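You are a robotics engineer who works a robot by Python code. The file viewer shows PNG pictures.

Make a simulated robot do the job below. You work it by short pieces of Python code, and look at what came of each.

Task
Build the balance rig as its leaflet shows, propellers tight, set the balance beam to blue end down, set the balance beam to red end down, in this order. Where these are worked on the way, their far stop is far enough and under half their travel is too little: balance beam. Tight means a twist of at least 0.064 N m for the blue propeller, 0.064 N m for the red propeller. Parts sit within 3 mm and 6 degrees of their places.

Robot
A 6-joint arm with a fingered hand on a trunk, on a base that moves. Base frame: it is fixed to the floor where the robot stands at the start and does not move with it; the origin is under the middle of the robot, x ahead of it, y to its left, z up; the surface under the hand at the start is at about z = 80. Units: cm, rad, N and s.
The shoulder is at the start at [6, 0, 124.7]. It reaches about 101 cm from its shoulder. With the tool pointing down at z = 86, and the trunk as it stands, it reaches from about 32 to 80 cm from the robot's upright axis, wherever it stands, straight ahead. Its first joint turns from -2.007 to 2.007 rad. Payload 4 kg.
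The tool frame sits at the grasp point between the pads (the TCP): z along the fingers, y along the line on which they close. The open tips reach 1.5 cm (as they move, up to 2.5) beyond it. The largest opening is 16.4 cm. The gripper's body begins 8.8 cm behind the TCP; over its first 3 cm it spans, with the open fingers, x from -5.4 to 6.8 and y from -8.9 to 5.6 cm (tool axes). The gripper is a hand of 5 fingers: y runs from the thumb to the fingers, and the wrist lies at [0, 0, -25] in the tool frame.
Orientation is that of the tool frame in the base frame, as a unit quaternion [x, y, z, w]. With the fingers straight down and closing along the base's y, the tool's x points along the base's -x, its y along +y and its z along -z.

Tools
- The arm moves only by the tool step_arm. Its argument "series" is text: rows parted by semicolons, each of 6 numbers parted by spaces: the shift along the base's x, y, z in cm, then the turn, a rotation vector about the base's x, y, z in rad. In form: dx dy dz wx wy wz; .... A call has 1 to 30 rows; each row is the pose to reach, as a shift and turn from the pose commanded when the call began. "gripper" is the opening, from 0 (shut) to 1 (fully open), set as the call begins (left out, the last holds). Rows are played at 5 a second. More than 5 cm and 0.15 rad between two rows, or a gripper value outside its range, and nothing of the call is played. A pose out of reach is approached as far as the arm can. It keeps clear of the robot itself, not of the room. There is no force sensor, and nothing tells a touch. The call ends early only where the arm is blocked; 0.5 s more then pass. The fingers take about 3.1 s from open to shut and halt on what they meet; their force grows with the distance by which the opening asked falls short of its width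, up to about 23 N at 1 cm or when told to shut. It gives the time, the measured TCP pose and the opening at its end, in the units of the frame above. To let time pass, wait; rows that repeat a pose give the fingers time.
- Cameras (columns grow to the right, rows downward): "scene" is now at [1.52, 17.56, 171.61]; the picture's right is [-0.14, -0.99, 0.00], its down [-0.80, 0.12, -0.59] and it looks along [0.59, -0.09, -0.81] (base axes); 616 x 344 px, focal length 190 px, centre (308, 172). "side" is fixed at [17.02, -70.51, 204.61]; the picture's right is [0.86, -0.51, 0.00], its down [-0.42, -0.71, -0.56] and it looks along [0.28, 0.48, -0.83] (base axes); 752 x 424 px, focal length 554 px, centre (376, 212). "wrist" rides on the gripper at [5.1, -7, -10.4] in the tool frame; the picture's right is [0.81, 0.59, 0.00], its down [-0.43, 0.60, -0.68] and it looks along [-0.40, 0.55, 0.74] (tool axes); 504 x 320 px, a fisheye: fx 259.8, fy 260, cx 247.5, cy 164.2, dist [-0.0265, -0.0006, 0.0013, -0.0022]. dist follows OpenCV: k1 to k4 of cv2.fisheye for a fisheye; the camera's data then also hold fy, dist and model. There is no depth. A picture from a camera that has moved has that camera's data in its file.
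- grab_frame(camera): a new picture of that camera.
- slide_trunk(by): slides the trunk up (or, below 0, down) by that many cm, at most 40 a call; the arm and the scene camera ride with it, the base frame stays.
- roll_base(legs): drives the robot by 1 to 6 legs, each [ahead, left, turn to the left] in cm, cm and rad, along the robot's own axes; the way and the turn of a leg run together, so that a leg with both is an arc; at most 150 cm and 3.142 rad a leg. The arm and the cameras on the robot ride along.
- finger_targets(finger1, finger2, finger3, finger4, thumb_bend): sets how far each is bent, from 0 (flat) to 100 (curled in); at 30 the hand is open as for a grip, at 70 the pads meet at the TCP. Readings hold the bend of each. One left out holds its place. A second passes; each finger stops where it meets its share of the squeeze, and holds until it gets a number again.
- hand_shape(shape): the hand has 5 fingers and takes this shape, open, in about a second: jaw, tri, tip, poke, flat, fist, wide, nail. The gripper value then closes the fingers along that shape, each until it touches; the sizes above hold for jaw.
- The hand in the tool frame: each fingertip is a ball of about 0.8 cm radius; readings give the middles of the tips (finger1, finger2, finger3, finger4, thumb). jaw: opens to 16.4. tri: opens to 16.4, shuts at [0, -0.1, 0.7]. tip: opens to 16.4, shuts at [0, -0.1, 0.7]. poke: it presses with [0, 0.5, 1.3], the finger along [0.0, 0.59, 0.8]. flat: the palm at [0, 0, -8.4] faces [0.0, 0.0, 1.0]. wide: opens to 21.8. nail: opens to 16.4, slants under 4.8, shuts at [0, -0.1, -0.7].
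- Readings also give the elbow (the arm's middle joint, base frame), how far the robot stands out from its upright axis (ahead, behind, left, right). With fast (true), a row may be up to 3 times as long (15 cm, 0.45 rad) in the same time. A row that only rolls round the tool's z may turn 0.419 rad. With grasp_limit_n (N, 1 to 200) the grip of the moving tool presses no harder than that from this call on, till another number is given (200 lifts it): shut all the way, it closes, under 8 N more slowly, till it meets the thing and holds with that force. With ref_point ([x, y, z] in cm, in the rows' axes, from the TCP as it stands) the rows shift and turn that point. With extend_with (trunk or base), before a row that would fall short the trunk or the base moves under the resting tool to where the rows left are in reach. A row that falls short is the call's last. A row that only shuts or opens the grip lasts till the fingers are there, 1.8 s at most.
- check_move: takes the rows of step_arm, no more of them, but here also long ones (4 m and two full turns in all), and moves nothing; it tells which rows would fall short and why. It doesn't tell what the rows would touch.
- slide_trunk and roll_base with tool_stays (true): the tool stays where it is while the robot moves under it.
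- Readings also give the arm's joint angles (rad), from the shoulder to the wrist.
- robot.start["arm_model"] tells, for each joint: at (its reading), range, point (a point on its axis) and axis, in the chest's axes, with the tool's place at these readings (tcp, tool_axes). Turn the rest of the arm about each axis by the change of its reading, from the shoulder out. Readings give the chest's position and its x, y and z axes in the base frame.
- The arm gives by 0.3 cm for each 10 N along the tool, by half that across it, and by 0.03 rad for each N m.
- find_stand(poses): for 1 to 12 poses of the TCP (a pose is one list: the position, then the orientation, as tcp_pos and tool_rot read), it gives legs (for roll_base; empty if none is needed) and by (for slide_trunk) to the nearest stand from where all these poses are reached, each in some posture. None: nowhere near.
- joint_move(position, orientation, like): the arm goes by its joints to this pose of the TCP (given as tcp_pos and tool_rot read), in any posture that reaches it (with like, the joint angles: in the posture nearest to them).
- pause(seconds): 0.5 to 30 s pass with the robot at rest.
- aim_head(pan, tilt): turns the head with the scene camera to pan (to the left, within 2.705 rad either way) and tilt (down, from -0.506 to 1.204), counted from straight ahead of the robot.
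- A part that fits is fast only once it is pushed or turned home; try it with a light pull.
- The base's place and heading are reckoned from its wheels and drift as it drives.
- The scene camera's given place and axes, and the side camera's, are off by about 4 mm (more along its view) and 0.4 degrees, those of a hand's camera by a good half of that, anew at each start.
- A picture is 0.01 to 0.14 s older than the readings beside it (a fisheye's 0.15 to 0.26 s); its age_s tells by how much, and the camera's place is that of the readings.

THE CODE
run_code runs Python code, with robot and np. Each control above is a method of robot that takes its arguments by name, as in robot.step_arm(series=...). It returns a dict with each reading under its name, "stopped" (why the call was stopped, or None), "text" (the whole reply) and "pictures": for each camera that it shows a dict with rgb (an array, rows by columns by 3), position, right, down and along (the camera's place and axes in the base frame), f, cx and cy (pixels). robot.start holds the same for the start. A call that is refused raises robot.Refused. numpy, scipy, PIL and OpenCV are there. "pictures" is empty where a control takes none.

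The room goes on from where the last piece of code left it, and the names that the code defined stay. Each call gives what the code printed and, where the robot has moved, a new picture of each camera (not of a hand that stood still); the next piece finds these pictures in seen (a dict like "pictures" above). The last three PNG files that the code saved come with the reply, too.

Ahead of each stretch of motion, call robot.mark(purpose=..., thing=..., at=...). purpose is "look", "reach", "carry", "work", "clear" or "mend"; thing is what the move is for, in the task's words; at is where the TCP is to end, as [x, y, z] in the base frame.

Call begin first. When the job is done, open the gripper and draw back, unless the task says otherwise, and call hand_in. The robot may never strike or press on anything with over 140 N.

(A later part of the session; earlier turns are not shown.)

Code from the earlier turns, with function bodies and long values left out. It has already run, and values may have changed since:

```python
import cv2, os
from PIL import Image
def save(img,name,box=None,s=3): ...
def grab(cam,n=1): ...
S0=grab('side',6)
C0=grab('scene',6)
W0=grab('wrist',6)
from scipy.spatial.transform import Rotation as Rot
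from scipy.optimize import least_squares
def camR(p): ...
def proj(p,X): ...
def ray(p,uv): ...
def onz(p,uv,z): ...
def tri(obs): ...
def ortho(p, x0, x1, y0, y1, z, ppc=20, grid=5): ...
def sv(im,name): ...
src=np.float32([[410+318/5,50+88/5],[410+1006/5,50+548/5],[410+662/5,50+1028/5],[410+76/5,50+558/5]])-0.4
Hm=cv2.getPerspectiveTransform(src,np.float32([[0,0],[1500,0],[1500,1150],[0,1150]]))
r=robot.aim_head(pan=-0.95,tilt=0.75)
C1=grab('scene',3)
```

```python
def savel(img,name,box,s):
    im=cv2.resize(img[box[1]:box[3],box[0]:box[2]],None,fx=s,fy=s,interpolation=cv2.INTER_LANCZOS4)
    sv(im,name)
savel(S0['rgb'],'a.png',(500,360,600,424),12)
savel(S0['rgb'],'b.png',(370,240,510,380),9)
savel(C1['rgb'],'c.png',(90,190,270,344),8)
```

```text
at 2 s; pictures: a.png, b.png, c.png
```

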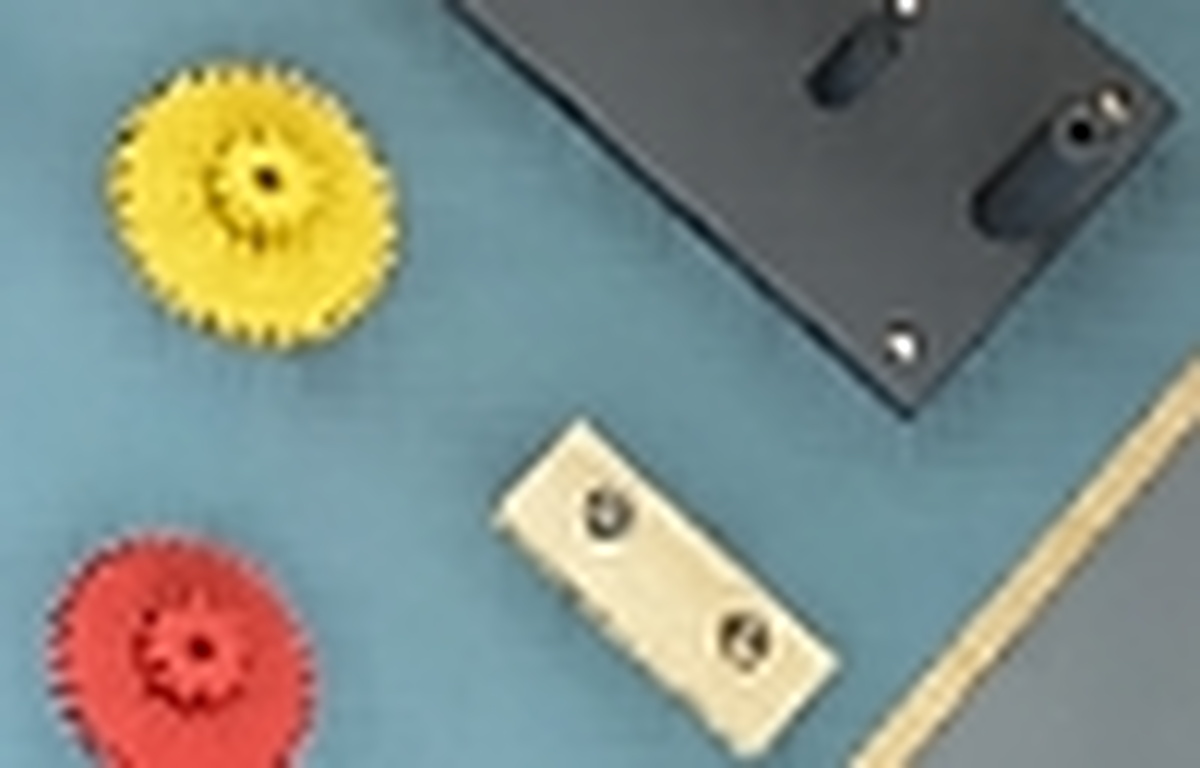

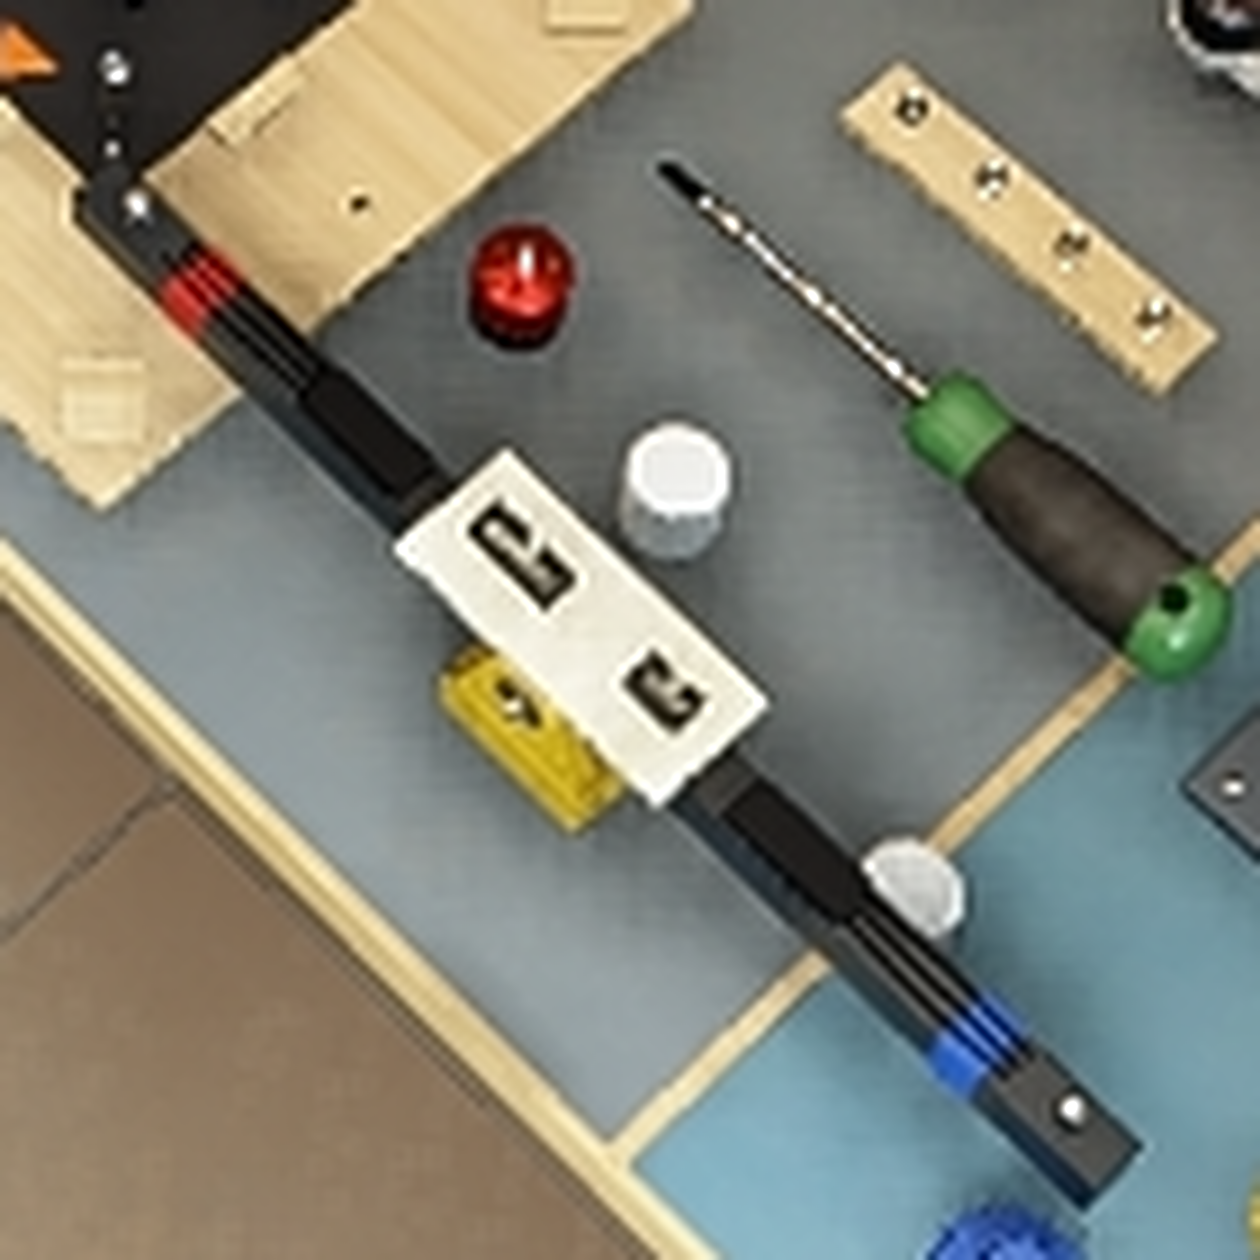

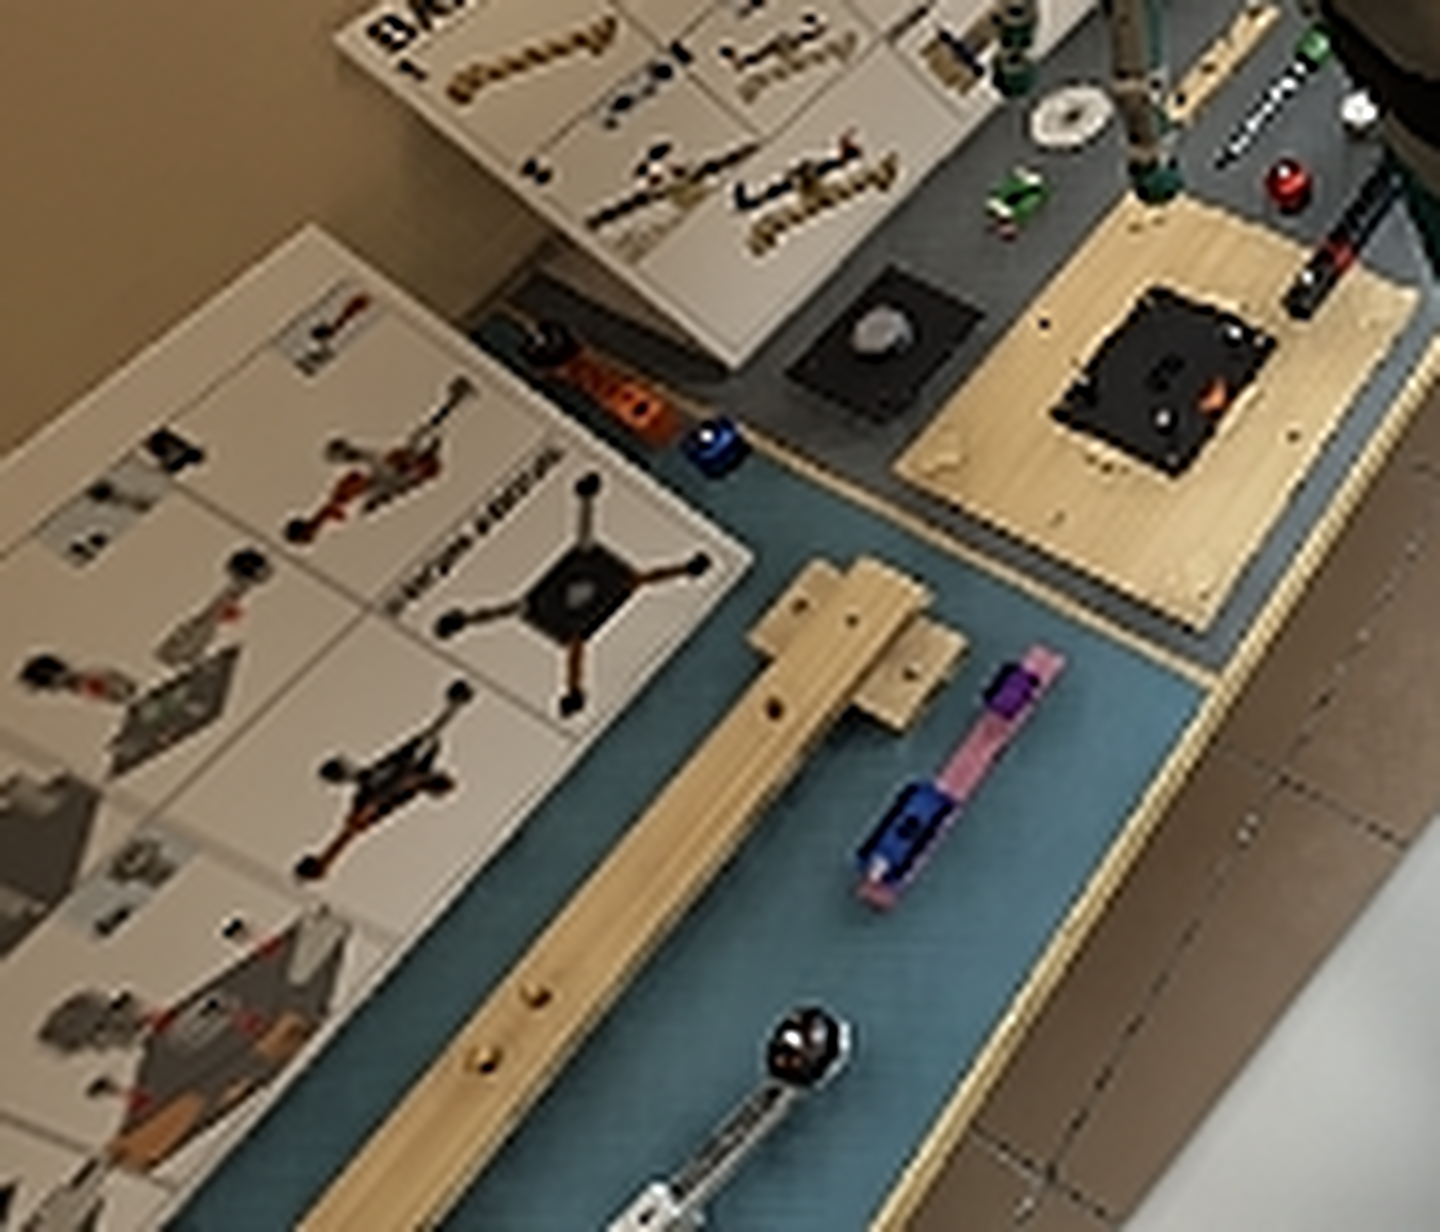

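```python
def gridcrop(img,box,s,step=10):
    im=cv2.resize(img[box[1]:box[3],box[0]:box[2]],None,fx=s,fy=s,interpolation=cv2.INTER_CUBIC).copy()
    # pixel centre u -> (u-box0+0.5)*s
    for u in range((box[0]//step+1)*step,box[2],step):
        c=int((u-box[0]+0.5)*s); cv2.line(im,(c,0),(c,8),(255,255,0),1); cv2.putText(im,str(u),(c-12,20),0,0.4,(255,255,0),1)
    for v in range((box[1]//step+1)*step,box[3],step):
        c=int((v-box[1]+0.5)*s); cv2.line(im,(0,c),(8,c),(255,255,0),1); cv2.putText(im,str(v),(10,c+4),0,0.4,(255,255,0),1)
    return im
def px(box,s,x,y): return np.array([box[0]+x/s-0.5,box[1]+y/s-0.5])
sa=lambda x,y:px((410,50),5,x,y); sb=lambda x,y:px((300,150),4,x,y); sc=lambda x,y:px((190,0),5,x,y)
c0=lambda x,y:px((190,80),5,x,y); c1=lambda x,y:px((90,190),8,x,y); w0=lambda x,y:px((0,0),3,x,y)
T={
'BR top left':[(S0,sa(318,88)),(C0,c0(507,124)),(C1,c1(333,40))],
'BR top right':[(S0,sa(1006,548)),(C0,c0(836,55))],
'BR bot left':[(S0,sa(76,558)),(C0,c0(556,375)),(C1,c1(735,368)),(W0,w0(601,538))],
'Q top right':[(S0,sc(1150,360)),(C0,c0(470,205)),(C1,c1(313,224))],
'Q top left':[(S0,sc(636,0)),(C0,c0(48,300))],
'Q bot right':[(C0,c0(524,460)),(C1,c1(755,555)),(W0,w0(766,511))],
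'mat corner':[(S0,sb(38,355)),(C0,c0(657,660)),(C1,c1(1215,685)),(W0,w0(1022,216))],
'red motor':[(S0,sb(512,482)),(C0,c0(838,461)),(W0,w0(497,102))],
'blue motor':[(S0,sc(1073,783)),(C0,c0(535,402)),(C1,c1(715,443)),(W0,w0(672,545))],
'stop1 top':[(S0,sb(581,569)),(C0,c0(899,449))],
'stop2 top':[(S0,sb(684,753)),(C0,c0(1008,447))],
'red stud':[(S0,sb(340,451)),(W0,w0(680,92))],
'blue prop':[(S0,sc(1155,508)),(W0,w0(648,695))],
'bluebrd':[(S0,sc(587,935)),(C0,c0(515,617)),(C1,c1(908,828)),(W0,w0(1022,425))],
'purple':[(S0,sc(672,1017)),(C0,c0(587,595)),(C1,c1(1010,690)),(W0,w0(963,362))],
'foot screw R front':[(S0,sc(736,942)),(C0,c0(556,555)),(C1,c1(910,672)),(W0,w0(915,425))],
'foot screw L front':[(S0,sc(319,563)),(C0,c0(185,672))],
'mid peg R':[(S0,sc(584,695)),(C0,c0(376,565)),(C1,c1(537,992))],
'mid peg L':[(S0,sc(556,672)),(C0,c0(352,572)),(C1,c1(483,1058))],
'peg L':[(S0,sc(417,545)),(C0,c0(218,612))],
'peg R':[(C0,c0(498,526)),(C1,c1(774,708)),(W0,w0(913,508))],
'qplate corner':[(S0,sb(587,362)),(C0,c0(770,408)),(W0,w0(457,255))],
}
for k,o in T.items(): print(k,*tri(o))
```

```text
BR top left [ 95.67  13.1  107.31] [array([ 0.9, -2.8]), array([0.9, 1. ]), array([-0.3,  0.4])]
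BR top right [104.6  -27.75 106.97] [array([ 1. , -2.4]), array([0.4, 0.9])]
BR bot left [81.52  9.97 80.41] [array([ 2.4, -0.8]), array([1. , 0.5]), array([0.3, 1.2]), array([1. , 2.6])]
Q top right [ 82.55  18.47 107.38] [array([ 0.6, -2.1]), array([0.4, 0.5]), array([0.6, 0.4])]
Q top left [ 73.59  58.87 107.48] [array([ 0.4, -2.5]), array([1. , 1.3])]
Q bot right [69.57 15.6  79.61] [array([0.6, 0.3]), array([0.2, 1. ]), array([-1.4,  2.3])]
mat corner [41.28  4.24 79.7 ] [array([ 2.6, -1.8]), array([1.4, 1.2]), array([0.4, 1. ]), array([0.2, 2.9])]
red motor [ 61.72 -20.59  82.24] [array([ 1.4, -1.2]), array([0.9, 1. ]), array([0.7, 2.2])]
blue motor [76.52 13.32 81.66] [array([2.3, 0.4]), array([0.7, 0.4]), array([0.4, 1.2]), array([1. , 3.6])]
stop1 top [ 62.   -27.69  82.81] [array([ 1.5, -2.2]), array([0.5, 1. ])]
stop2 top [ 60.46 -40.38  82.85] [array([ 1.6, -2.2]), array([0.6, 1. ])]
red stud [ 52.32 -15.27  86.13] [array([ 1.3, -0.4]), array([ 2.2, -0.9])]
blue prop [92.84 29.58 80.95] [array([2.3, 1.5]), array([2.4, 1.4])]
bluebrd [48.01 18.48 81.19] [array([ 2.7, -1. ]), array([1. , 0.4]), array([0.4, 1.7]), array([0.9, 1.9])]
purple [49.39 10.94 81.4 ] [array([ 2.7, -0.8]), array([0.4, 0.5]), array([1.1, 0.8]), array([1.2, 2.5])]
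foot screw R front [54.7  13.64 81.51] [array([ 2.3, -0.9]), array([0.4, 0.4]), array([1.1, 0.8]), array([0.9, 2.2])]
foot screw L front [46.08 52.17 81.82] [array([ 0.8, -1.5]), array([0.5, 0.9])]
mid peg R [54.63 32.38 84.3 ] [array([ 1.2, -2.1]), array([0.9, 0.3]), array([0.2, 1.4])]
mid peg L [54.11 34.95 84.2 ] [array([ 1.2, -2.3]), array([0.8, 0.4]), array([0.4, 1.2])]
peg L [51.38 48.79 83.64] [array([ 0.8, -1.6]), array([0.5, 1. ])]
peg R [58.62 19.33 82.74] [array([0.8, 0.3]), array([-0.1,  1. ]), array([-1.2,  2. ])]
qplate corner [ 71.35 -15.14  81.  ] [array([ 1.5, -1.5]), array([0.8, 1.2]), array([0.3, 2.2])]
at 2 s; pictures: none, as the robot has not moved
```

```python
import json, pickle, time
R0=Rot.from_quat([0,1,0,0])
def Ry(psi,tilt=None):
    R=Rot.from_rotvec([0,0,psi])*R0
    return R if tilt is None else Rot.from_rotvec(tilt)*R
class St: pass
st=St(); st.p=np.array([50.27,-13.58,113.96]); st.R=R0; st.last=r
VIEWS={}
def brief(r):
    print('t',r['time'],'tcp',r['tcp_pos'],'rot',r['tool_rot'],'open',r['opening'],'stopped',r['stopped'])
    Rm=Rot.from_quat(r['tool_rot'])
    print('  err',np.array(r['tcp_pos'])-st.p,'rot err(mrad)',1000*(Rm*st.R.inv()).as_rotvec(),'joints',r['joint angles'])
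    print('  bend',r['bend'],'tips',r['fingertips'])
def path_rows(wps,step=4.5,rstep=0.135,blend=4.0,ease=True):
    pts=[(st.p.copy(),st.R)]+[(np.array(p,float),R if R is not None else None) for p,R in wps]
    for i in range(1,len(pts)):
        if pts[i][1] is None: pts[i]=(pts[i][0],pts[i-1][1])
    # dense polyline in (pos, rotvec from start, unwrapped)
    dense=[]
    for i in range(len(pts)-1):
        (p0,Ra),(p1,Rb)=pts[i],pts[i+1]
        w=(Rb*Ra.inv()).as_rotvec()
        L=max(np.linalg.norm(p1-p0)/step,np.linalg.norm(w)/rstep,1e-6)
        n=max(int(np.ceil(L*40)),2)
        for t in np.arange(n)/n: dense.append((p0+(p1-p0)*t,Rot.from_rotvec(w*t)*Ra))
    dense.append(pts[-1])
    Pp=np.array([d[0] for d in dense]); Q=np.array([d[1].as_quat() for d in dense])
    for i in range(1,len(Q)):
        if Q[i]@Q[i-1]<0: Q[i]*=-1
    if blend>0 and len(pts)>2:
        k=int(blend/step*40); Z=np.c_[Pp,Q]; Z2=Z.copy()
        for i in range(len(Z)):
            kk=min(k,i,len(Z)-1-i); Z2[i]=Z[i-kk:i+kk+1].mean(0)
        Pp,Q=Z2[:,:3],Z2[:,3:]
    Rs=Rot.from_quat(Q)
    ds=np.maximum(np.linalg.norm(np.diff(Pp,axis=0),axis=1)/step,(Rs[1:]*Rs[:-1].inv()).magnitude()/rstep)
    s=np.r_[0,np.cumsum(ds)]; L=s[-1]
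    if ease and L>2:
        n=int(np.ceil(L+1.0)); w=np.ones(n); w[0]=0.55; w[-1]=0.45; ss=np.cumsum(w)/w.sum()*L
    else:
        n=max(int(np.ceil(L)),1); ss=np.arange(1,n+1)/n*L
    out=[]
    for x in ss:
        f=np.interp(x,s,np.arange(len(s))); i=min(int(f),len(s)-2); t=f-i
        out.append((Pp[i]*(1-t)+Pp[i+1]*t,Rot.from_quat(Q[i]*(1-t)+Q[i+1]*t)))
    out[-1]=pts[-1]
    return out
def ser(rows):
    return '; '.join('%.3f %.3f %.3f %.5f %.5f %.5f'%(*(p-st.p),*(R*st.R.inv()).as_rotvec()) for p,R in rows)
def play(rows,quiet=False,**kw):
    for i in range(0,len(rows),30):
        ch=rows[i:i+30]
        r=robot.step_arm(series=ser(ch),**(kw if i==0 else {k:v for k,v in kw.items() if k!='gripper'}))
        st.last=r
        if r['stopped']:
            print('STOPPED',r['text']); st.p=np.array(r['tcp_pos']); st.R=Rot.from_quat(r['tool_rot']); return r
        st.p,st.R=ch[-1][0].copy(),ch[-1][1]
    if not quiet: brief(r)
    return r
def move(wps,step=4.5,rstep=0.135,blend=4.0,quiet=False,**kw):
    return play(path_rows(wps,step,rstep,blend),quiet,**kw)
def check(wps):
    rows=[(np.array(p,float),R) for p,R in wps]
    print(robot.check_move(series=ser(rows))['text'])
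def snap(name,n=6,cams=('wrist','side','scene')):
    d={}
    for c in cams:
        ims=[]
        for i in range(n if c=='wrist' else 2):
            rr=robot.grab_frame(camera=c); p=rr['pictures'][c]; ims.append(p['rgb'].astype(np.float32))
        p=dict(p); p['rgb']=np.clip(np.mean(ims,0)+0.5,0,255).astype(np.uint8); p['cam']=c; p['name']=name
        d[c]=p
    d['r']={k:v for k,v in (rr if 'tcp_pos' in rr else st.last).items() if k!='pictures'}
    VIEWS[name]=d; return d
for p,c in((S0,'side'),(C0,'scene'),(C1,'scene'),(W0,'wrist')): p['cam']=c; p.pop('all',None)
VIEWS['0']={'wrist':W0,'side':S0,'scene':C0,'r':{k:v for k,v in robot.start.items() if k!='pictures'}}
PHI=0.218
robot.mark(purpose="reach",thing="first stop",at=[62,-27.7,82])
r=robot.hand_shape(shape='tri'); brief(r)
r=move([([60,-28,100],Ry(PHI))],gripper=0.55)
v=snap('1'); print(v['r'].keys())
save(v['wrist']['rgb'],'a.png',None,3)
save(v['side']['rgb'],'b.png',(330,120,620,400),4)
```

```text
t 2.4 tcp [50.28, -13.6, 113.97] rot [0.0, 1.0, -0.001, -0.001] open 16.4 stopped None
  err [ 0.01 -0.02  0.01] rot err(mrad) [-2.  2.  0.] joints [0.298, 0.19, 0.0, 1.979, -0.002, 0.972, -1.869]
  bend [1.0, 30.0, 30.0, 1.0, 25.0] tips [[10.99, -3.55, -0.84], [5.22, 7.3, 0.69], [-5.34, 7.38, 0.68], [-11.02, -3.57, -0.8], [-0.01, -9.08, 0.71]]
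t 4.7 tcp [59.73, -27.98, 100.05] rot [-0.109, 0.994, 0.001, 0.0] open 8.96 stopped None
  err [-0.27  0.02  0.05] rot err(mrad) [1.99 0.22 0.44] joints [0.482, 0.747, 0.0, 1.515, 0.002, 0.88, -2.271]
  bend [0.0, 48.0, 48.0, 0.0, 48.0] tips [[11.37, -3.66, -1.08], [3.11, 4.3, 0.65], [-3.12, 4.35, 0.7], [-11.31, -3.66, -1.14], [0.01, -5.38, 0.76]]
dict_keys(['stopped', 'text', 'time', 'tcp_pos', 'tool_rot', 'opening', 'shape', 'bend', 'fingertips', 'joint angles', 'elbow', "joints allow a turn about the tool's z of", 'trunk travel left (down, up)', 'robot x, y, heading', 'stands out', 'chest position', 'chest axes', 'head pan, tilt'])
at 5 s; pictures: scene, wrist, side, a.png, b.png
```

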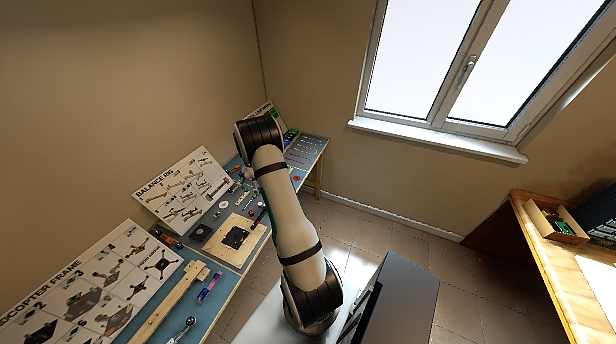

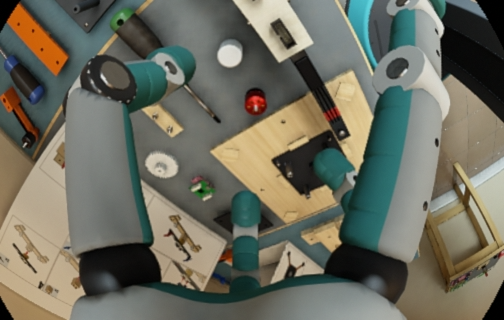

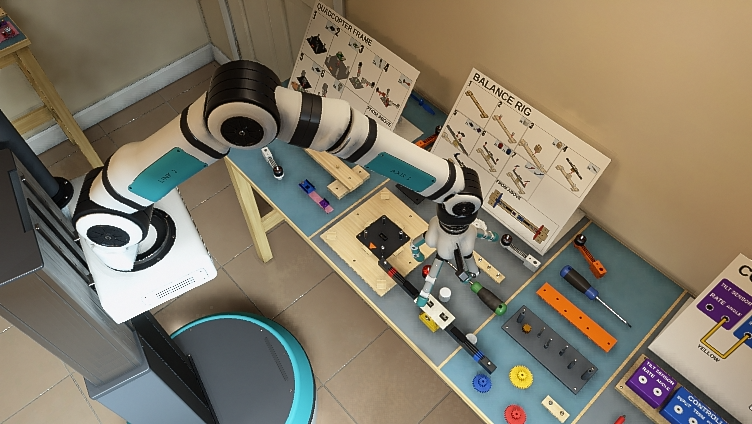

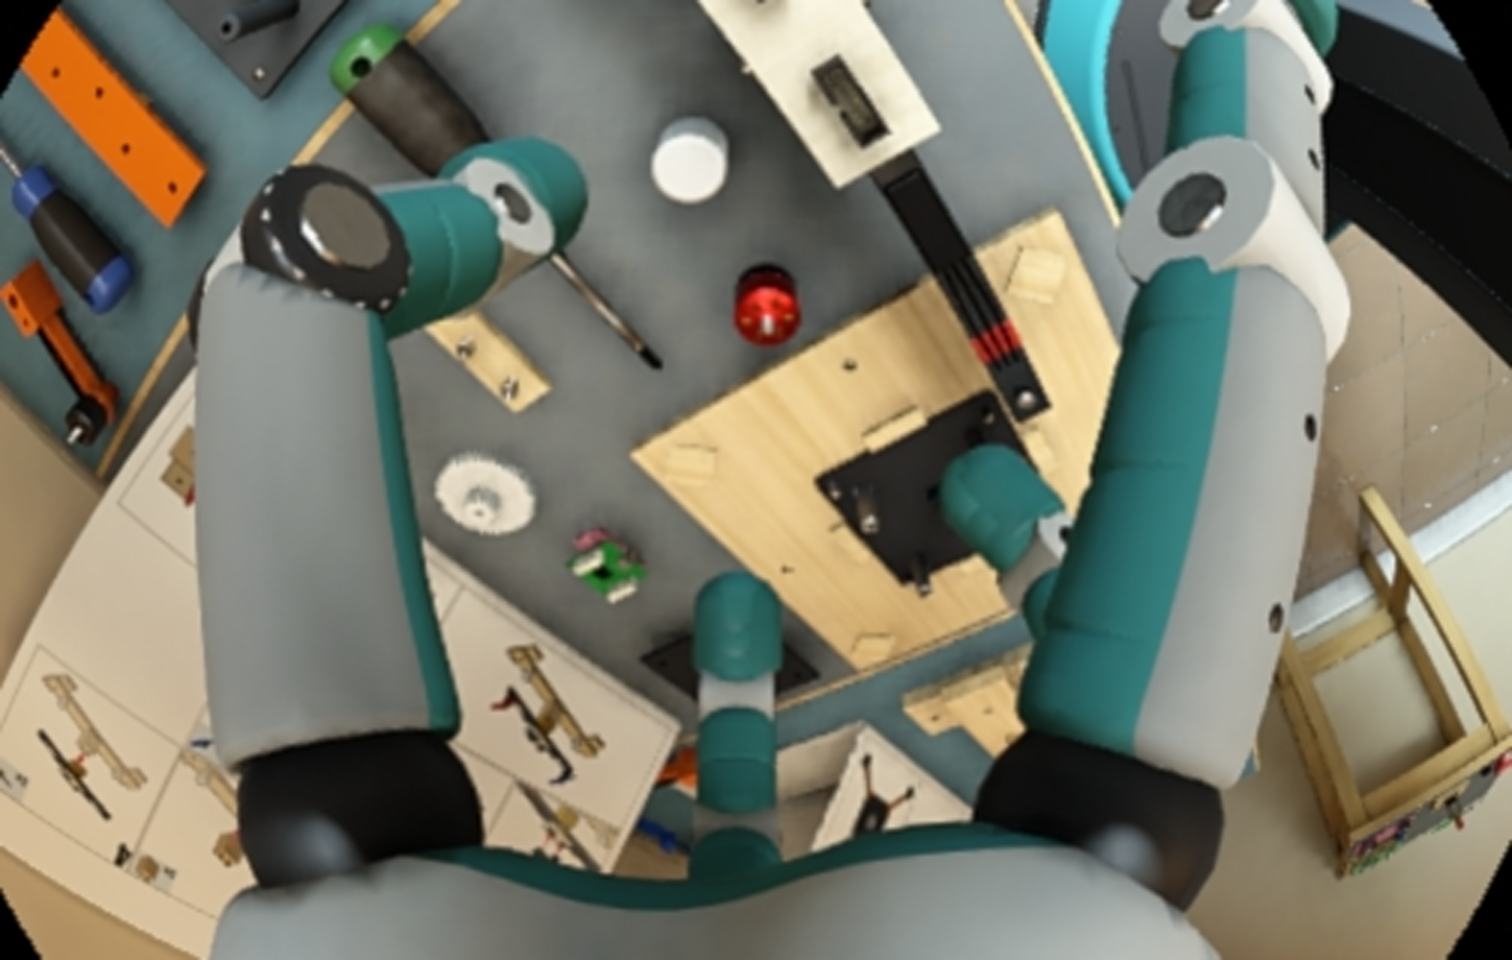

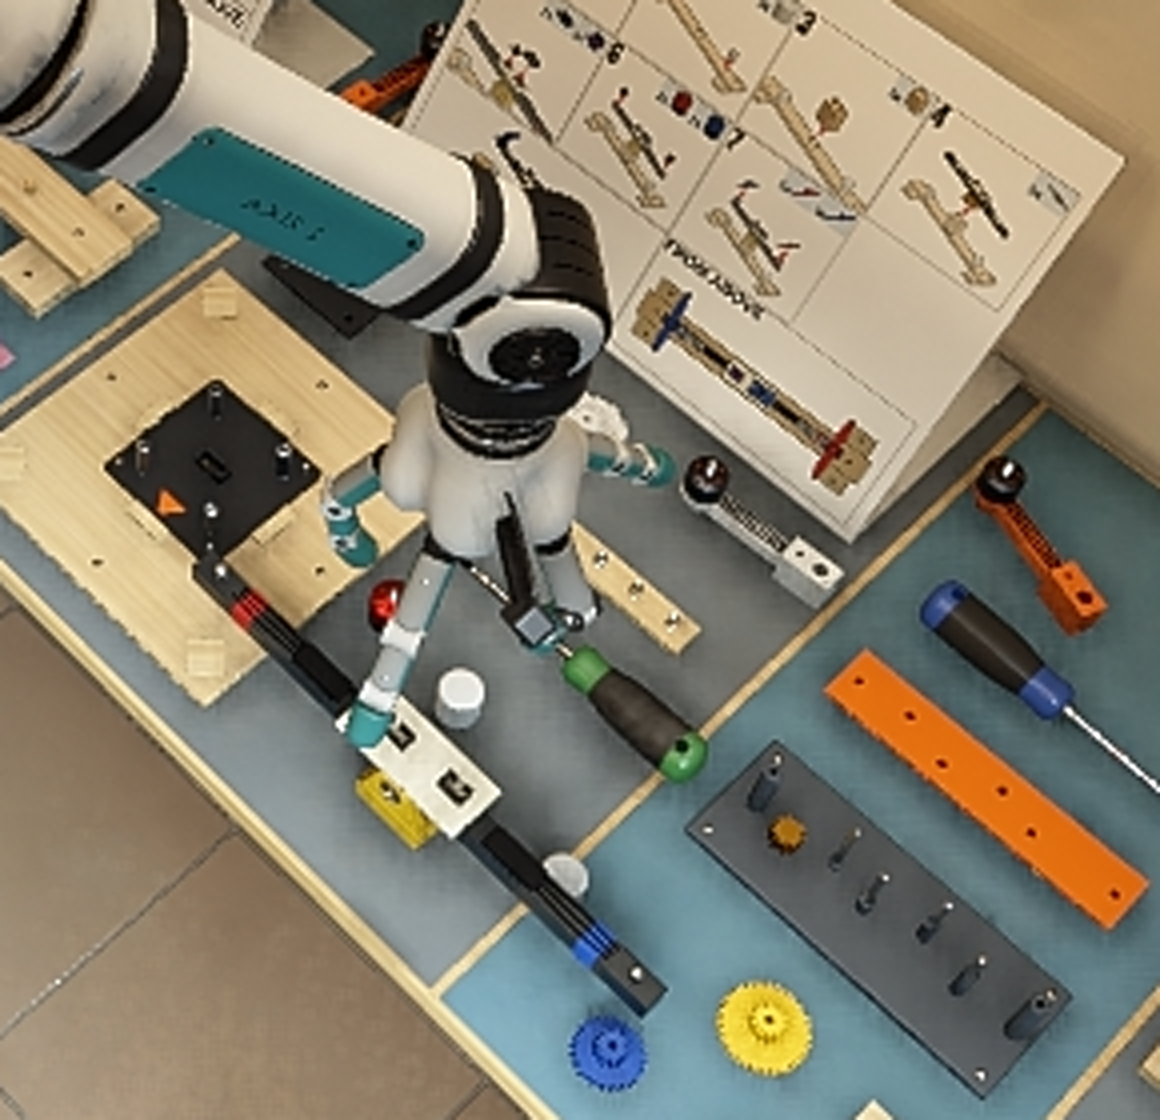

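```python
print(v['r'])
def tool_of(r): return np.array(r['tcp_pos'],float),Rot.from_quat(r['tool_rot'])
def cam_in_tool(view):
    p=view['wrist']; t,R=tool_of(view['r'])
    q=dict(p); q['position']=R.inv().apply(p['position']-t)
    for k in('right','down','along'): q[k]=R.inv().apply(p[k])
    return q
for n in '01':
    q=cam_in_tool(VIEWS[n]); print(q['position'],np.round(camR(q),4).tolist())
def onplane(p,uv,n,d):
    dd=ray(p,uv); n=np.array(n,float); return p['position']+dd*(d-n@p['position'])/(n@dd)
q=cam_in_tool(VIEWS['1'])
for nm,uv in {'thumb PIP48':(345,225),'thumb DIP48':(513,203),'thumb PIP30':(330,220),'thumb DIP30':(373,62)}.items():
    print(nm,onplane(q,w0(*uv),[1,0,0],0.95 if 'PIP' in nm else 0.85))
a=np.radians(-18); nn=np.array([np.sin(a),-np.cos(a),0]); rr=np.array([np.cos(a),np.sin(a),0])
for nm,uv in {'f1 PIP0':(1192,204),'f1 PIP30':(1141,219),'f1 DIP30':(1093,63)}.items():
    X=onplane(q,w0(*uv),nn,0.95 if 'PIP' in nm else 0.85); print(nm,X@rr,X[2])
print(proj(q,v['r']['fingertips'])*3+1.5)
W1=v['wrist']; S1=v['side']
for k,o in {'plate c1':[(S0,px((370,240),9,505,447)),(W1,w0(838,187))],'plate c2':[(S0,px((370,240),9,393,545)),(W1,w0(942,130))],
 'stop1 top':[(S0,px((370,240),9,677,470)),(W1,w0(688,167))],'stud':[(S0,px((370,240),9,136,203)),(W1,w0(1027,398)),(W0,w0(680,92))],
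 'qplate':[(S0,sb(587,362)),(W0,w0(457,255)),(W1,w0(631,456))]}.items(): print(k,*tri(o))
```

```text
{'stopped': None, 'text': "time: 4.7\ntcp_pos: [59.73, -27.98, 100.05]\ntool_rot: [-0.109, 0.994, 0.001, 0.0]\nopening: 8.96\nshape: tri\nbend: [0.0, 48.0, 48.0, 0.0, 48.0]\nfingertips: [[11.37, -3.66, -1.08], [3.11, 4.3, 0.65], [-3.12, 4.35, 0.7], [-11.31, -3.66, -1.14], [0.01, -5.38, 0.76]]\njoint angles: [0.482, 0.747, 0.0, 1.515, 0.002, 0.88, -2.271]\nelbow: [29.63, -12.54, 147.55]\njoints allow a turn about the tool's z of: [5.236, -0.698]\ntrunk travel left (down, up): [-77.5, 21.5]\nrobot x, y, heading: [-0.11, -0.36, -0.001]\nstands out: [72.8, 30.8, 30.8, 38.7]\nchest position: [0.24, 0.04, 124.79]\nchest axes: [[1.0, 0.0, -0.0017], [0.0, 1.0, 0.0002], [0.0017, -0.0002, 1.0]]\nhead pan, tilt: [-0.949, 0.75]", 'time': 4.7, 'tcp_pos': [59.73, -27.98, 100.05], 'tool_rot': [-0.109, 0.994, 0.001, 0.0], 'opening': 8.96, 'shape': 'tri', 'bend': [0.0, 48.0, 48.0, 0.0, 48.0], 'fingertips': [[11.37, -3.66, -1.08], [3.11, 4.3, 0.65], [-3.12, 4.35, 0.7], [-11.31, -3.66, -1.14], [0.01, -5.38, 0.76]], 'joint angles': [0.482, 0.747, 0.0, 1.515, 0.002, 0.88, -2.271], 'elbow': [29.63, -12.54, 147.55], "joints allow a turn about the tool's z of": [5.236, -0.698], 'trunk travel left (down, up)': [-77.5, 21.5], 'robot x, y, heading': [-0.11, -0.36, -0.001], 'stands out': [72.8, 30.8, 30.8, 38.7], 'chest position': [0.24, 0.04, 124.79], 'chest axes': [[1.0, 0.0, -0.0017], [0.0, 1.0, 0.0002], [0.0017, -0.0002, 1.0]], 'head pan, tilt': [-0.949, 0.75]}
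[  5.22  -6.98 -10.27] [[0.8089, 0.5878, 0.0014], [-0.4314, 0.5953, -0.6779], [-0.3994, 0.5478, 0.7351]]
[  4.99  -7.05 -10.27] [[0.8085, 0.5886, -0.0011], [-0.4335, 0.5943, -0.6773], [-0.398, 0.5481, 0.7357]]
thumb PIP48 [ 0.95 -7.29 -4.5 ]
thumb DIP48 [ 0.85 -6.05 -1.6 ]
thumb PIP30 [ 0.95 -7.42 -4.6 ]
thumb DIP30 [ 0.85 -8.59 -1.65]
f1 PIP0 7.63833755334546 -4.5642795781063095
f1 PIP30 7.1995371810582 -4.1858491098701744
f1 DIP30 8.360987278839685 -0.9089379685189982
[[1298.22  -47.6 ]
 [1000.98  502.3 ]
 [ 750.2   620.13]
 [ 255.52  620.65]
 [ 543.35  210.27]]
plate c1 [ 57.1  -25.91  84.6 ] [array([0.3, 0.6]), array([0.5, 1.4])]
plate c2 [ 52.99 -26.78  84.71] [array([0.2, 0.4]), array([0.4, 1. ])]
stop1 top [ 62.27 -27.4   80.45] [array([0.8, 0.6]), array([1.5, 1.4])]
stud [ 52.6  -15.02  85.32] [array([1.6, 0.1]), array([ 1. , -0.2]), array([2.1, 0.3])]
qplate [ 71.08 -15.44  80.85] [array([1.3, 0.1]), array([0.3, 0. ]), array([1.8, 0.3])]
at 5 s; pictures: none, as the robot has not moved
```

```python
CAL={'wrist':np.zeros(6),'side':np.zeros(6),'scene':np.zeros(6)}
def cal(p,c=None):
    c=CAL[p['cam']] if c is None else c
    q=dict(p); M=camR(p)
    U,_,Vt=np.linalg.svd(M); M=U@Vt
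    q['position']=p['position']+c[:3]@M
    M2=Rot.from_rotvec(c[3:]).as_matrix().T@M
    q['right'],q['down'],q['along']=M2
    return q
def blob(p,uv,rad=2.5,dark=True):
    g=p['rgb'].astype(float).mean(2); u,v=uv
    for it in range(4):
        R_=int(rad*2+2); x0,y0=int(round(u)),int(round(v))
        ys,xs=np.mgrid[max(y0-R_,0):min(y0+R_+1,g.shape[0]),max(x0-R_,0):min(x0+R_+1,g.shape[1])]
        gg=g[ys,xs]; d=np.hypot(xs-u,ys-v)
        bg=np.median(gg[(d>rad)&(d<rad+2)])
        w=np.clip((bg-gg) if dark else (gg-bg),0,None)*(d<=rad); w=np.clip(w-0.2*w.max(),0,None)
        if w.sum()==0: break
        u,v=(w*xs).sum()/w.sum(),(w*ys).sum()/w.sum()
    return np.array([u,v])
s1=lambda x,y:px((330,120),4,x,y); s9=lambda x,y:px((370,240),9,x,y)
B=lambda p,uv,rad=2.5:(p,blob(p,uv,rad))
OBS={
'qA':[B(W0,w0(580,131)),B(W1,w0(850,365)),B(S0,sb(440,450))],
'qB':[B(W0,w0(612,336)),B(W1,w0(787,569)),B(S0,sb(442,265))],
'qC':[B(W0,w0(828,116)),B(S0,sb(216,442))],
'qD':[B(W0,w0(828,326)),B(S0,sb(231,257))],
'o1':[B(W0,w0(129,147)),B(W1,w0(173,187)),B(S0,sb(979,561))],
'o2':[B(W0,w0(97,130)),B(W1,w0(126,149)),B(S0,sb(1029,596))],
'o3':[B(W0,w0(80,101)),B(W1,w0(100,92)),B(S0,sb(1061,644))],
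'o4':[B(W0,w0(32,72)),B(W1,w0(56,72)),B(S0,sb(1122,671))],
'ghole':[B(W0,w0(215,28),3),B(W1,w0(361,67),4.5),B(S0,sb(801,626),3)],
'fRb':[B(W0,w0(828,490)),B(W1,w0(937,717)),B(S1,s1(120,207))],
'fRm':[B(W0,w0(868,468)),B(W1,w0(988,712)),B(S1,s1(79,232)),B(C1,c1(852,620),2)],
'fRf':[B(W0,w0(915,425)),B(S1,s1(28,274)),B(C1,c1(910,672),2),B(C0,c0(556,555),2)],
'sdtip':[(W0,w0(452,175)),(W1,w0(659,366)),(S0,sb(574,435))],
'plate c1':[(S0,s9(505,447)),(W1,w0(838,187))],'plate c2':[(S0,s9(393,545)),(W1,w0(942,130))],
'Q bot right':T['Q bot right']+[(W1,w0(861,721))],
'BR bot left':T['BR bot left']+[(W1,w0(683,724))],
'qplate corner':T['qplate corner']+[(W1,w0(631,456))],
'red stud':T['red stud']+[(W1,w0(1027,398))],
'stop1 top':[(S0,s9(677,470)),(W1,w0(688,167)),(C0,c0(899,449))],
}
for k in ['BR top left','BR top right','Q top right','Q top left','mat corner','bluebrd','purple','foot screw L front','blue motor','blue prop','stop2 top']: OBS[k]=T[k]
PTS={}; EXTRA=[]
def BA(verbose=True,keys=None):
    ks=[k for k in (keys or OBS) if len(OBS[k])>1]
    x0=np.r_[CAL['wrist'],CAL['side'],CAL['scene'],np.concatenate([tri([(cal(p),uv) for p,uv in OBS[k]])[0] for k in ks])]
    cams={}
    for i,k in enumerate(ks):
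        for p,uv in OBS[k]: cams.setdefault(id(p),(p,[],[])); cams[id(p)][1].append(i); cams[id(p)][2].append(uv)
    pri=np.r_[[.25]*3,[.005]*3,[.45]*3,[.007]*3,[.45]*3,[.007]*3]
    def f(x):
        C={'wrist':x[:6],'side':x[6:12],'scene':x[12:18]}; X=x[18:].reshape(-1,3)
        res=[x[:18]/pri]
        for p,ii,uv in cams.values(): res.append((proj(cal(p,C[p['cam']]),X[ii])-np.array(uv)).ravel()/0.4)
        for p,Xk,uv,sg in EXTRA: res.append((proj(cal(p,C[p['cam']]),Xk)-uv).ravel()/sg)
        return np.concatenate(res)
    s=least_squares(f,x0,loss='soft_l1',x_scale=np.r_[pri,np.ones(len(x0)-18)])
    x=s.x; CAL['wrist'],CAL['side'],CAL['scene']=x[:6],x[6:12],x[12:18]
    sd=np.sqrt(np.diag(np.linalg.inv(s.jac.T@s.jac)))
    for j,c in enumerate(CAL): print(c,CAL[c][:3],CAL[c][3:]*1000,'sd',sd[6*j:6*j+3],sd[6*j+3:6*j+6]*1000)
    for i,k in enumerate(ks):
        PTS[k]=x[18+3*i:21+3*i]
        if verbose is True or (verbose and k in verbose): print(k,PTS[k],'res',[round(float(np.linalg.norm(proj(cal(p),PTS[k])[0]-uv)),1) for p,uv in OBS[k]])
BA()
```

```text
wrist [ 0.22 -0.03 -0.23] [-5.65  2.42 -0.01] sd [0.23 0.22 0.26] [3.64 3.26 1.87]
side [ 0.15 -0.15  0.48] [-0.74  2.07  3.1 ] sd [0.4 0.4 0.4] [2.92 2.85 2.43]
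scene [ 0.39 -0.    0.17] [-6.35  3.92  1.81] sd [0.39 0.39 0.28] [3.63 3.6  2.41]
qA [ 59.41 -16.    80.85] res [0.2, 0.1, 0.2]
qB [67.14 -4.21 80.87] res [0.1, 0.1, 0.2]
qC [47.67 -8.15 80.44] res [0.1, 0.1]
qD [55.58  3.99 80.03] res [0.0, 0.1]
o1 [ 83.56 -39.48  81.1 ] res [0.1, 0.1, 0.2]
o2 [ 84.69 -42.89  81.11] res [0.2, 0.2, 0.1]
o3 [ 84.21 -46.27  81.1 ] res [0.2, 0.2, 0.1]
o4 [ 86.03 -49.46  81.25] res [9.1, 0.7, 0.1]
ghole [ 70.81 -37.84  82.64] res [0.2, 0.2, 0.2]
fRb [62.67 15.05 81.8 ] res [0.2, 0.1, 0.2]
fRm [58.66 13.8  83.07] res [0.1, 0.2, 0.2, 0.2]
fRf [54.45 13.59 81.48] res [0.2, 0.3, 0.3, 0.3]
sdtip [ 67.55 -19.25  80.39] res [0.0, 0.1, 0.2]
plate c1 [ 56.78 -26.66  86.54] res [0.5, 0.1]
plate c2 [ 52.9  -27.28  86.19] res [0.0, 0.0]
Q bot right [68.41 15.16 80.4 ] res [0.2, 0.2, 0.1, 0.1]
BR bot left [80.89  9.55 80.66] res [0.4, 0.5, 0.3, 0.2, 0.4]
qplate corner [ 71.16 -15.26  80.81] res [0.5, 0.5, 0.6, 0.1]
red stud [ 52.49 -15.1   85.76] res [0.1, 0.4, 0.2]
stop1 top [ 61.66 -28.12  82.8 ] res [0.2, 0.1, 0.1]
BR top left [ 95.69  12.54 106.6 ] res [0.0, 0.6, 0.3]
BR top right [104.24 -28.32 106.71] res [0.0, 0.0]
Q top right [ 82.78  18.13 106.66] res [0.1, 0.5, 0.2]
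Q top left [ 74.14  58.76 106.49] res [0.3, 0.8]
mat corner [40.85  3.98 79.81] res [0.4, 0.9, 0.1, 0.3]
bluebrd [47.68 18.14 81.48] res [0.1, 0.6, 0.3, 0.2]
purple [49.11 10.81 81.35] res [0.4, 0.7, 0.3, 0.2]
foot screw L front [46.32 51.84 81.35] res [0.1, 0.2]
blue motor [76.08 12.93 81.62] res [1.9, 0.3, 0.3, 0.4]
blue prop [93.33 30.09 80.67] res [0.9, 1.2]
stop2 top [ 60.07 -40.71  82.93] res [0.0, 0.0]
at 5 s; pictures: none, as the robot has not moved
```

```python
Sc=cal(S0); W1c=cal(W1)
savel(W1['rgb'],'a.png',(200,0,380,160),8)
sv(ortho(Sc,48,64,-52,-10,85.7,34,2),'b.png')
sv(ortho(W1c,48,70,-36,-10,85.7,40,2),'c.png')
def UW(phi): return np.array([-np.sin(phi),np.cos(phi),0]),np.array([np.cos(phi),np.sin(phi),0])
U,Wd=UW(PHI)
RJ=Ry(PHI-np.radians(18),U*np.radians(20))
check([([61.9,-28.1,82.7],RJ),([60.5,-40.7,82.7],RJ),([60.5,-40.7,98],RJ),([51.4,48.8,98],RJ),([51.4,48.8,85],RJ)])
```

```text
would fall short: row 3, 4, 5 (row 3: joint 5 at its end (1 is at the shoulder); short by 1.0 cm and 0.017 rad; another posture of the arm reaches the last pose; with extend_with the robot looks for a place from which the rows are in reach)
fingertips at the last pose, as now bent (base frame): [[40.6, 46.5, 90.1], [48.3, 53.4, 84.9], [54.1, 52.7, 82.9], [61.8, 44.0, 82.8], [50.5, 43.5, 84.9]]
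at 5 s; pictures: scene, wrist, side, a.png, b.png, c.png
```

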